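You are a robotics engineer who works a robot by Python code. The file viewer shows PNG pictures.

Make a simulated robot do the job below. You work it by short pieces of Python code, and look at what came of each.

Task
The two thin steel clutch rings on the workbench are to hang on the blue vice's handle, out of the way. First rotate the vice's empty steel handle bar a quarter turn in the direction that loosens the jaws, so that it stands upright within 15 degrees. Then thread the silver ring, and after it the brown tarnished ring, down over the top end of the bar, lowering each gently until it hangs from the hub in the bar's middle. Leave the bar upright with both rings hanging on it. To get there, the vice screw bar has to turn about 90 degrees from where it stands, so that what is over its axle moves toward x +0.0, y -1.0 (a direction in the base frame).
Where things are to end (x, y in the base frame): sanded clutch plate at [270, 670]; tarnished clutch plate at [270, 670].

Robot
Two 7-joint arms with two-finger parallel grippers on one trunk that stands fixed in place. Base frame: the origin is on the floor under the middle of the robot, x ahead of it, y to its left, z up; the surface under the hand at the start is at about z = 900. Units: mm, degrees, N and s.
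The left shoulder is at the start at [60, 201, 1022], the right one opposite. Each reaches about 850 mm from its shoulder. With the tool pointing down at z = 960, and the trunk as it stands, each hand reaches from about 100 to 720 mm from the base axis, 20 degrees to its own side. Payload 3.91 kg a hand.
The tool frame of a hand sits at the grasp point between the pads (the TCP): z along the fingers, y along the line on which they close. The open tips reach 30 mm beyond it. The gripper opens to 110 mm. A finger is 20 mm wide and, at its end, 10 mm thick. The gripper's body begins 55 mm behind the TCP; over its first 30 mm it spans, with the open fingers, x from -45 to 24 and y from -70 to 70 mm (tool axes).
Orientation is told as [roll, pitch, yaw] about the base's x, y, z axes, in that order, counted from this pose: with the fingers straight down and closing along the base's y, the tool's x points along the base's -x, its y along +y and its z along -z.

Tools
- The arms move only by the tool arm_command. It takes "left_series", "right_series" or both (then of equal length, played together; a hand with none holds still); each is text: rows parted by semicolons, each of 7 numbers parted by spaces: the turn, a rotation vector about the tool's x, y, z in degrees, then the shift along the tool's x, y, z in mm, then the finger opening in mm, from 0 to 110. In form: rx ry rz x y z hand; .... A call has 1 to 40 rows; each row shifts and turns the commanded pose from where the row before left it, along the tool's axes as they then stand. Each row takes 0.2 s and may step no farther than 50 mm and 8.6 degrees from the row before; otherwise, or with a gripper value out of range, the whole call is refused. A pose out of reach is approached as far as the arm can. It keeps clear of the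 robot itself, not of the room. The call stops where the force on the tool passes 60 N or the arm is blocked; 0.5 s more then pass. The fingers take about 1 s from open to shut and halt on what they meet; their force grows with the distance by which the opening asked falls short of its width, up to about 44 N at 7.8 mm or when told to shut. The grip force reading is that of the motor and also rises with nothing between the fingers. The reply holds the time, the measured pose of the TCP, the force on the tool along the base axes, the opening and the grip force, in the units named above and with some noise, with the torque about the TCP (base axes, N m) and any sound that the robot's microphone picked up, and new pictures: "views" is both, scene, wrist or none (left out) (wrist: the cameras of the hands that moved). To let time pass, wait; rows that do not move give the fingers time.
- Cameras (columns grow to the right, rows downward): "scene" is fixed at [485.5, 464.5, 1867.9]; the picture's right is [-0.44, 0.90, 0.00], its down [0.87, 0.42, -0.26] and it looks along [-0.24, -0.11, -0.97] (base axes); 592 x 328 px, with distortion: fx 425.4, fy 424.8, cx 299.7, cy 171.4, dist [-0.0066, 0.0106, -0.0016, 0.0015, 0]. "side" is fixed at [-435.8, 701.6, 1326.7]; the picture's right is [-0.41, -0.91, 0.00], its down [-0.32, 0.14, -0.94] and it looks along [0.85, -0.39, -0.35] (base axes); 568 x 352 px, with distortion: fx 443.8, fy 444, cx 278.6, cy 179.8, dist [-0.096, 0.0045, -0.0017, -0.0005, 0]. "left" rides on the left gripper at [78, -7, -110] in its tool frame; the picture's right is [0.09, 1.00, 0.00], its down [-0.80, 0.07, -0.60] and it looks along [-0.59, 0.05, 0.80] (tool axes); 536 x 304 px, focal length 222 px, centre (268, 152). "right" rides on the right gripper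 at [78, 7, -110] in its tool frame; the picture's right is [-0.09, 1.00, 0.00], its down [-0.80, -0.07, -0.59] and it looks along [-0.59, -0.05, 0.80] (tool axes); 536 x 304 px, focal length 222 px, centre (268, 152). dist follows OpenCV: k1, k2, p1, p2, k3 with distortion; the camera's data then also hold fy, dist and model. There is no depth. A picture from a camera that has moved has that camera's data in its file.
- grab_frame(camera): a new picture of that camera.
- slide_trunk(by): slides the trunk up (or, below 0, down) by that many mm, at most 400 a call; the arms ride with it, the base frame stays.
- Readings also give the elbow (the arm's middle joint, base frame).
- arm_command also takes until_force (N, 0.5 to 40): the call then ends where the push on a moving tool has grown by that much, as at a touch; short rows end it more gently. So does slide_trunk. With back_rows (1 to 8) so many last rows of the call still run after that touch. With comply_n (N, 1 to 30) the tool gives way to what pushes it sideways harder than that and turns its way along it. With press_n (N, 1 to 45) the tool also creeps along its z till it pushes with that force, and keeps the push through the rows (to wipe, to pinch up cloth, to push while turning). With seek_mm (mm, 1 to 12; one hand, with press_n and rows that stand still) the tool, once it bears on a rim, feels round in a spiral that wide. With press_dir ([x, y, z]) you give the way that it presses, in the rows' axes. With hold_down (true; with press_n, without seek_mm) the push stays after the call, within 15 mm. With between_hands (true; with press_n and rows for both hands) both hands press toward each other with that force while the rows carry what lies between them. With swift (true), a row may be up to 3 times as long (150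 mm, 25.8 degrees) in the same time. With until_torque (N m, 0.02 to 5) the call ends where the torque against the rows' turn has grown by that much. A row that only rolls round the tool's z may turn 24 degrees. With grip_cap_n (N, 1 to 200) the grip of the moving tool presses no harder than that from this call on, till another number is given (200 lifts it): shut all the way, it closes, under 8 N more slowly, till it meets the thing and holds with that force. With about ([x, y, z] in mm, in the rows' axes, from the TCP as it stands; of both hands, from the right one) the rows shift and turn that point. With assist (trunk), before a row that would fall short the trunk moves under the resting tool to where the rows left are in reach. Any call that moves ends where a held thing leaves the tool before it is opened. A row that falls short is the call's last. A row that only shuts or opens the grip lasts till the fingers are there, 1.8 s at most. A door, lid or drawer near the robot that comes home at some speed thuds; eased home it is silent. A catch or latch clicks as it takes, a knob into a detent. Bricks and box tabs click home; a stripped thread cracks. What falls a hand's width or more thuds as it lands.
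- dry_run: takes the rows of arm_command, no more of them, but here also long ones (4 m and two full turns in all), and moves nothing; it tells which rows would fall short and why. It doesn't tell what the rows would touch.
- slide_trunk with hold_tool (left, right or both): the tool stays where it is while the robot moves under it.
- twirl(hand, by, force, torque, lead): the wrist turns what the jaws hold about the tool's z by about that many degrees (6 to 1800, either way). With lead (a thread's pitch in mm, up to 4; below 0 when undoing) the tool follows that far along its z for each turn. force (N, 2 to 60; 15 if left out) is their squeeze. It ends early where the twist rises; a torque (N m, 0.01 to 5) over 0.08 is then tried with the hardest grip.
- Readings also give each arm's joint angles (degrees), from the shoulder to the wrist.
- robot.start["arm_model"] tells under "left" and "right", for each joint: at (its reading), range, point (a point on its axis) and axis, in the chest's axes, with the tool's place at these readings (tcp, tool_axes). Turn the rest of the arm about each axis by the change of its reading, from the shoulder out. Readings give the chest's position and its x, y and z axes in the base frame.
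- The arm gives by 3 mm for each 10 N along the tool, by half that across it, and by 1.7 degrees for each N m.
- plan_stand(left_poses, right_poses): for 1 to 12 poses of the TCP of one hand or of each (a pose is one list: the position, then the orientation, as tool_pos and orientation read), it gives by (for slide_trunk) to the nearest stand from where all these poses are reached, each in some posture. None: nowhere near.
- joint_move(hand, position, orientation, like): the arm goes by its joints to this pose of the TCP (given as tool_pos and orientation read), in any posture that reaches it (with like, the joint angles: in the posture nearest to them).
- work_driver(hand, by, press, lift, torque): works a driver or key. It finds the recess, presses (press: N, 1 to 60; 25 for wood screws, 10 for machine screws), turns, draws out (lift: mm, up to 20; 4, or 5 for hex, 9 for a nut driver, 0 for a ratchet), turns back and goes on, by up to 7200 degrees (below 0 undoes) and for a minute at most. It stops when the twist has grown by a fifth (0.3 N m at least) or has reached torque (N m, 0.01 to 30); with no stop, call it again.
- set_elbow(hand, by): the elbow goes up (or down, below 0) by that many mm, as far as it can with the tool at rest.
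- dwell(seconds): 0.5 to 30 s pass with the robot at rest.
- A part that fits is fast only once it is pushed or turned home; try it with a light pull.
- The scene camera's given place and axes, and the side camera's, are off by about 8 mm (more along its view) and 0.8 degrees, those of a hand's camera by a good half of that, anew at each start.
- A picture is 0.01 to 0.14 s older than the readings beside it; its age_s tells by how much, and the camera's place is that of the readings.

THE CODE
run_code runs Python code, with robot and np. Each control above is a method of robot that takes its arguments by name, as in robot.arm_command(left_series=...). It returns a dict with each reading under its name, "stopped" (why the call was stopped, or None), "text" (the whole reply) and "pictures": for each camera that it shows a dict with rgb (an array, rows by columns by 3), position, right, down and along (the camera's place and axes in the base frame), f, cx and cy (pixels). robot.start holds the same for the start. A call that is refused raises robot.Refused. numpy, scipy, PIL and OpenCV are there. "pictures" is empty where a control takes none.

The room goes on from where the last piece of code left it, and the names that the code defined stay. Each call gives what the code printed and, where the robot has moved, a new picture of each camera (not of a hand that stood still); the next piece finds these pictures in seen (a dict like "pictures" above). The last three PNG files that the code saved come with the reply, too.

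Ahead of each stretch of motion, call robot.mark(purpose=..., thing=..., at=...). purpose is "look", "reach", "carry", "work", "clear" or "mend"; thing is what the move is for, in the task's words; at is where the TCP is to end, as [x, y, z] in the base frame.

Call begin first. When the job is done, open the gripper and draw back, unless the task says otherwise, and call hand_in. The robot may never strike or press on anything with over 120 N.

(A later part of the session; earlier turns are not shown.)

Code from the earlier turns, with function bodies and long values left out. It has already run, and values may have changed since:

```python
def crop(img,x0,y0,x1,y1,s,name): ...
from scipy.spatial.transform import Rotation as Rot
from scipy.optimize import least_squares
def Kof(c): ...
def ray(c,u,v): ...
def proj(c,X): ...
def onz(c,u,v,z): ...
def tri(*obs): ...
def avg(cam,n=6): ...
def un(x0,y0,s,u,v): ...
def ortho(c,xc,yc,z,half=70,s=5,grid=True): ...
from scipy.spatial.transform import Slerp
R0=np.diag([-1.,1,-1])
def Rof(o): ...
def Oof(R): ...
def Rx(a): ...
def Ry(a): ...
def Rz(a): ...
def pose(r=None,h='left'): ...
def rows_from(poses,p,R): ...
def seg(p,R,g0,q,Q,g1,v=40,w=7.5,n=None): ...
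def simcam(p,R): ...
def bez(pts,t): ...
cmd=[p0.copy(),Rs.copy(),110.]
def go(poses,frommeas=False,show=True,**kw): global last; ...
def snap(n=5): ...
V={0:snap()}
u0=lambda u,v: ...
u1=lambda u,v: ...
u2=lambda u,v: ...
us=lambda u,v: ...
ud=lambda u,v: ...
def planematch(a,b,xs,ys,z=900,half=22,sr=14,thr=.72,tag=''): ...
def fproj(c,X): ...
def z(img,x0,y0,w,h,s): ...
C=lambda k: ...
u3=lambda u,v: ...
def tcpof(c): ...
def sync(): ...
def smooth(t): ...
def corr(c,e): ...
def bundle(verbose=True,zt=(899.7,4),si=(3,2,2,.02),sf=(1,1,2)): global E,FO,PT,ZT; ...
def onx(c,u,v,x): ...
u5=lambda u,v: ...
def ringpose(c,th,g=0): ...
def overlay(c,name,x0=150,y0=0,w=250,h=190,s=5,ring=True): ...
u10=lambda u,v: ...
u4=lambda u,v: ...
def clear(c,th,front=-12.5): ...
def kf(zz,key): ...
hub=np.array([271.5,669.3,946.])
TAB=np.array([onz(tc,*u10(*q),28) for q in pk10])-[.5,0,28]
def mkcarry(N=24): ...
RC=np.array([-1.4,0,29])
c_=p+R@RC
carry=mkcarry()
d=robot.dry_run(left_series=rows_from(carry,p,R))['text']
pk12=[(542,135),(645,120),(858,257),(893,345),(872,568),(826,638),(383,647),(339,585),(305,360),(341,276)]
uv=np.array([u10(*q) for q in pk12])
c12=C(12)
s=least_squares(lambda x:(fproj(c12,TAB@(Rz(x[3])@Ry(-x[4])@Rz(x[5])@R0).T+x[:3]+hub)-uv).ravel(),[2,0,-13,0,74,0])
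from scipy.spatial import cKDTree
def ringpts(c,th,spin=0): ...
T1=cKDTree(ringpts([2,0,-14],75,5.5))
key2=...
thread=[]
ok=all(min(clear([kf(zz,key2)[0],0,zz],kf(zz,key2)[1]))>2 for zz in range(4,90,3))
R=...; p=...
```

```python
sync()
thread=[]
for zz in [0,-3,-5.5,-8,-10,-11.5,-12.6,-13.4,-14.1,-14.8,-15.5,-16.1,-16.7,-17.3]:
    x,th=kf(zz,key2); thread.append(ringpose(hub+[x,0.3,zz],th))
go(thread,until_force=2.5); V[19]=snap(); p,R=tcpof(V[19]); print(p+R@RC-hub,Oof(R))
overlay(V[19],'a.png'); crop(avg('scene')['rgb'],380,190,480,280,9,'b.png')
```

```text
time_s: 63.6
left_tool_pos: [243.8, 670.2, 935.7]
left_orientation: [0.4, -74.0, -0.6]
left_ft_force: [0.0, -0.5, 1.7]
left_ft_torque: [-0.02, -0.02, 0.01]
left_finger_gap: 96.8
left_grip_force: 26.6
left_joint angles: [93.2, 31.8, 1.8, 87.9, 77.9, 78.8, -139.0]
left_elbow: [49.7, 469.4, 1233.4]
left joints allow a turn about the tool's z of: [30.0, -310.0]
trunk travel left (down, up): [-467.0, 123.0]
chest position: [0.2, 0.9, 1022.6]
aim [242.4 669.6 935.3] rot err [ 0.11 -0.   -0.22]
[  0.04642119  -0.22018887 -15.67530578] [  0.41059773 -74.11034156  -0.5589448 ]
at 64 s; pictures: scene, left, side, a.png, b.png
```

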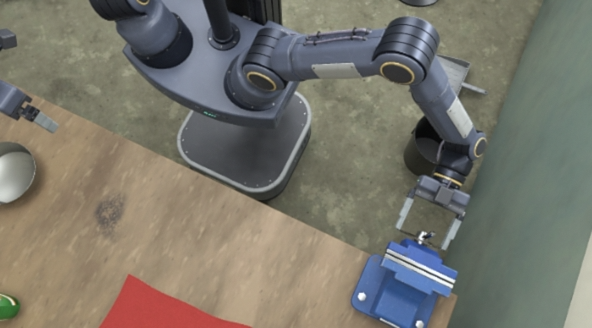

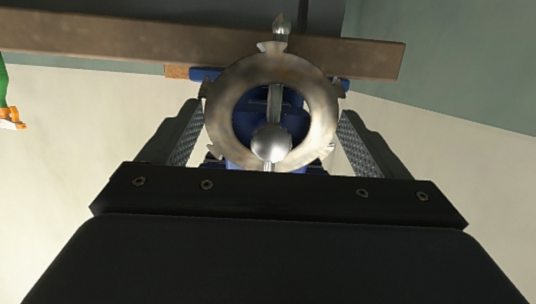

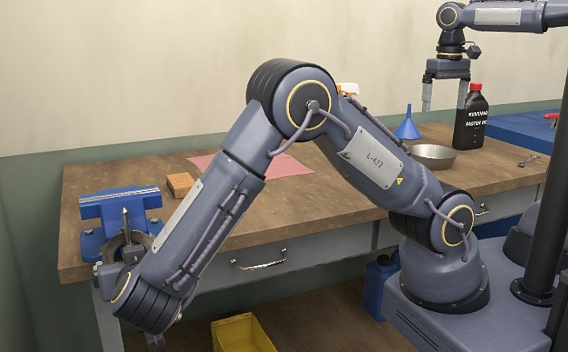

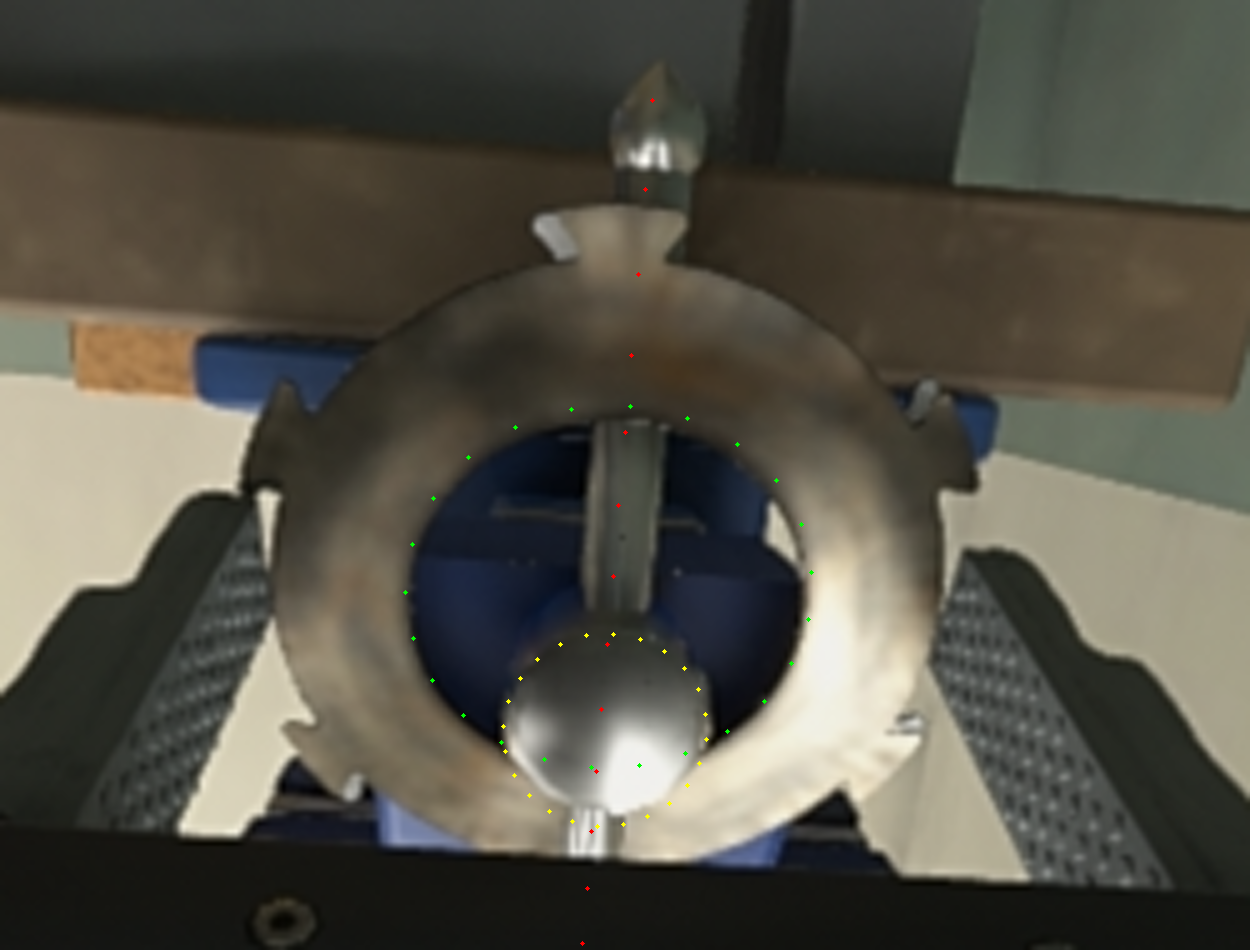

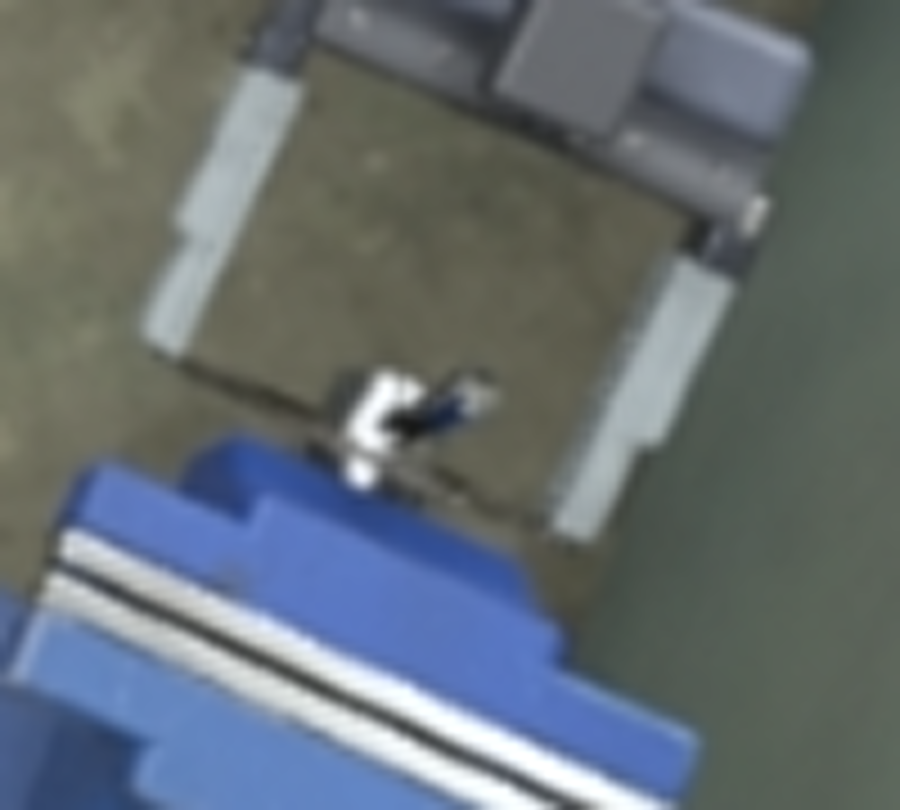

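```python
p,R=sync()
end=np.array([215,545,1075.]); Re=Ry(-35)@R0
b=p-R[:,2]*48
path=[(p,R,110),(p,R,110)]+[(p-R[:,2]*d,R,110) for d in (5,15,30,48)]
sl=Slerp([0,1],Rot.from_matrix([R,Re])); ctrl=[b,b-R[:,2]*45,[180,600,1050],end]
for i in range(1,10):
    t=i/9; t=1-(1-t)**1.4; path.append((bez(ctrl,t),sl(smooth(i/9)).as_matrix(),110))
d=robot.dry_run(left_series=rows_from(path,p,R))['text']; print(d)
assert 'every row' in d
robot.mark(purpose='clear',thing='brown tarnished ring',at=end.tolist())
go(path); V[20]=snap()
sd3,sc3=avg('side'),avg('scene')
crop(sd3['rgb'],90,190,180,300,8,'a.png'); crop(sc3['rgb'],380,190,480,280,9,'b.png'); crop(V[20]['rgb'],320,0,536,170,5,'c.png')
```

```text
every row is in reach
time_s: 68.1
left_tool_pos: [215.3, 544.5, 1075.2]
left_orientation: [-0.1, -34.9, 0.1]
left_ft_force: [-0.3, 0.4, 0.6]
left_ft_torque: [0.01, 0.01, 0.01]
left_finger_gap: 110.1
left_grip_force: 0.1
left_joint angles: [86.0, -10.8, 3.7, 102.1, 35.6, 68.1, -96.0]
left_elbow: [55.0, 254.8, 1356.7]
left joints allow a turn about the tool's z of: [80.0, -270.0]
trunk travel left (down, up): [-467.0, 123.0]
chest position: [1.1, 1.3, 1022.8]
aim [ 215.  545. 1075.] rot err [-0.08  0.1   0.04]
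at 68 s; pictures: scene, left, side, a.png, b.png, c.png
```

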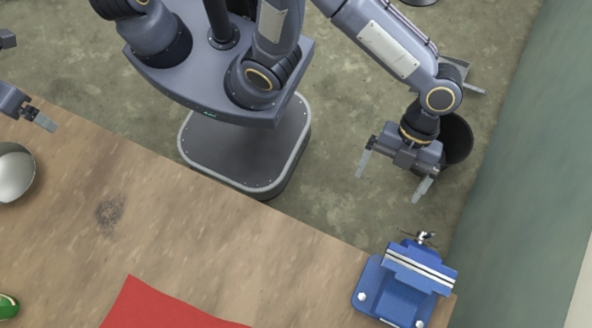

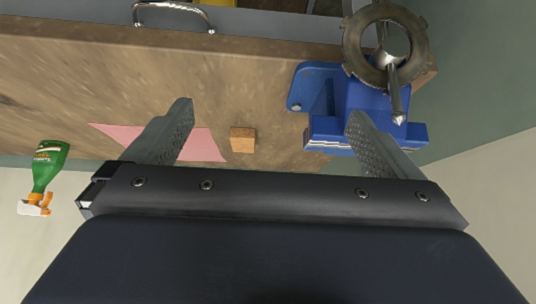

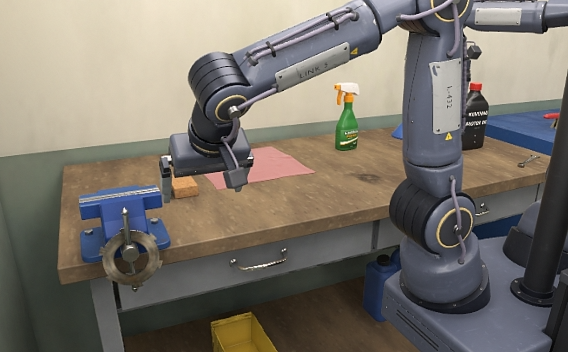

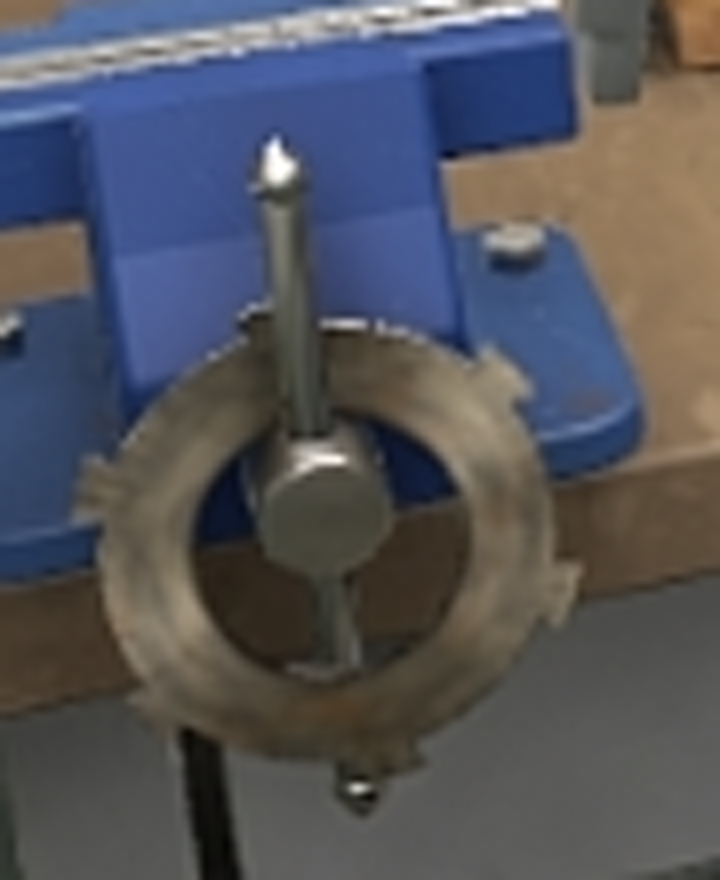

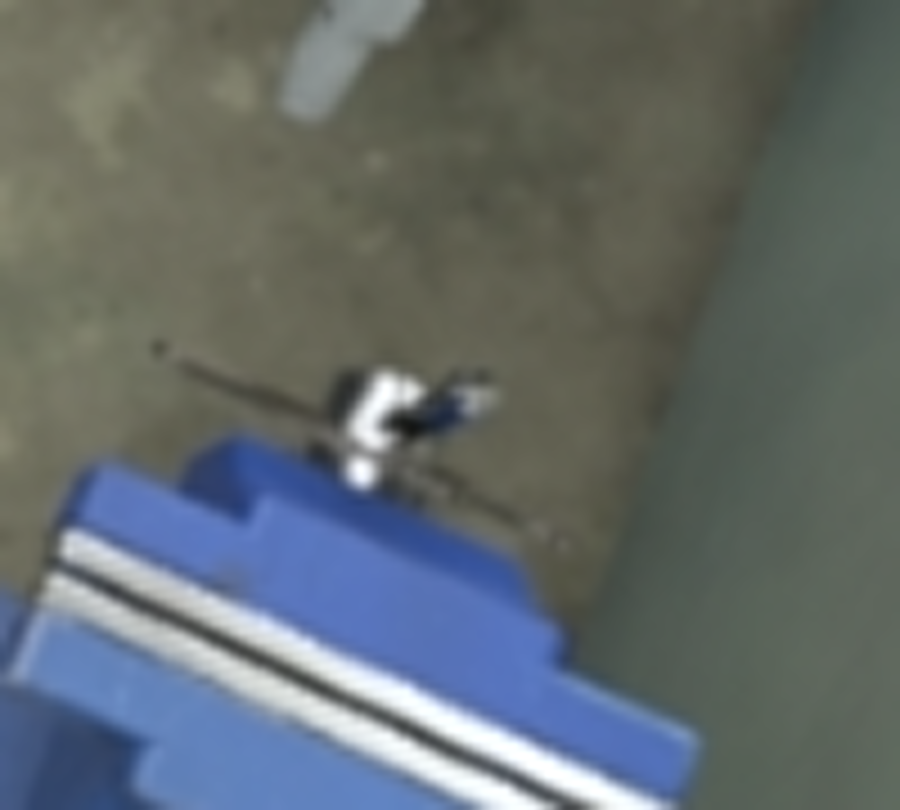

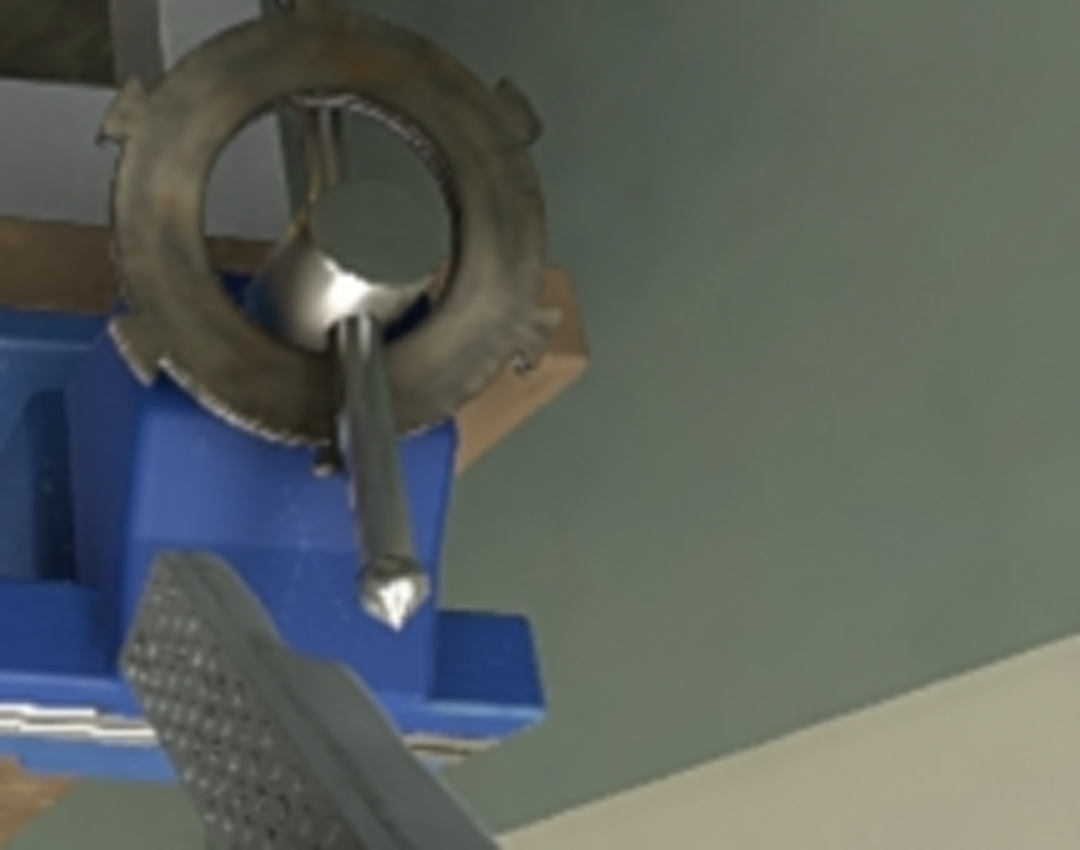

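```python
import time; time.sleep(2)
sd4=avg('side'); c=corr(sd4,E['sd']); ua=lambda u,v:un(90,190,8,u,v)
a,b=onx(c,*ua(277,178),272),onx(c,*ua(358,790),272)
print(a.round(1),b.round(1),'lean',np.degrees(np.arctan2(a[1]-b[1],a[2]-b[2])).round(1),'ring centre',onx(c,*ua(330,545),272).round(1))
print('change',np.abs(sd4['rgb'][200:300,95:170].astype(float)-sd3['rgb'][200:300,95:170]).mean())
crop(sd4['rgb'],90,190,180,300,6,'a.png')
```

```text
[ 272.   667.3 1020.2] [272.  668.9 870.3] lean -0.6 ring centre [272.  667.2 932.8]
change 0.35342222222222225
at 68 s; pictures: a.png
```

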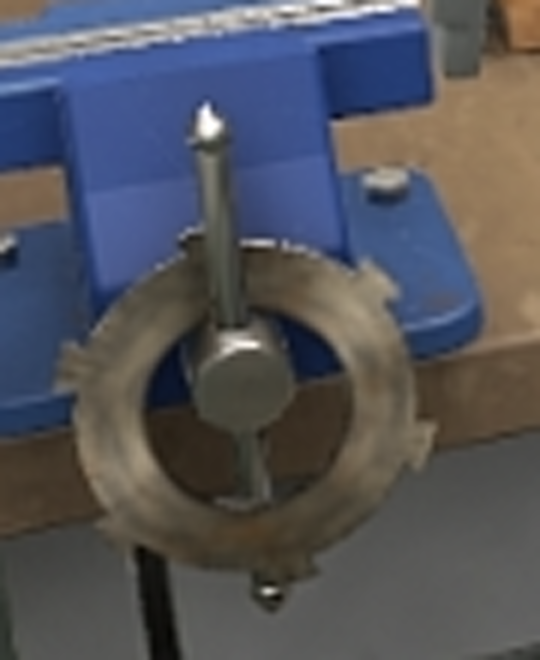

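Request:
hand_in()

```text
Handed in.
```

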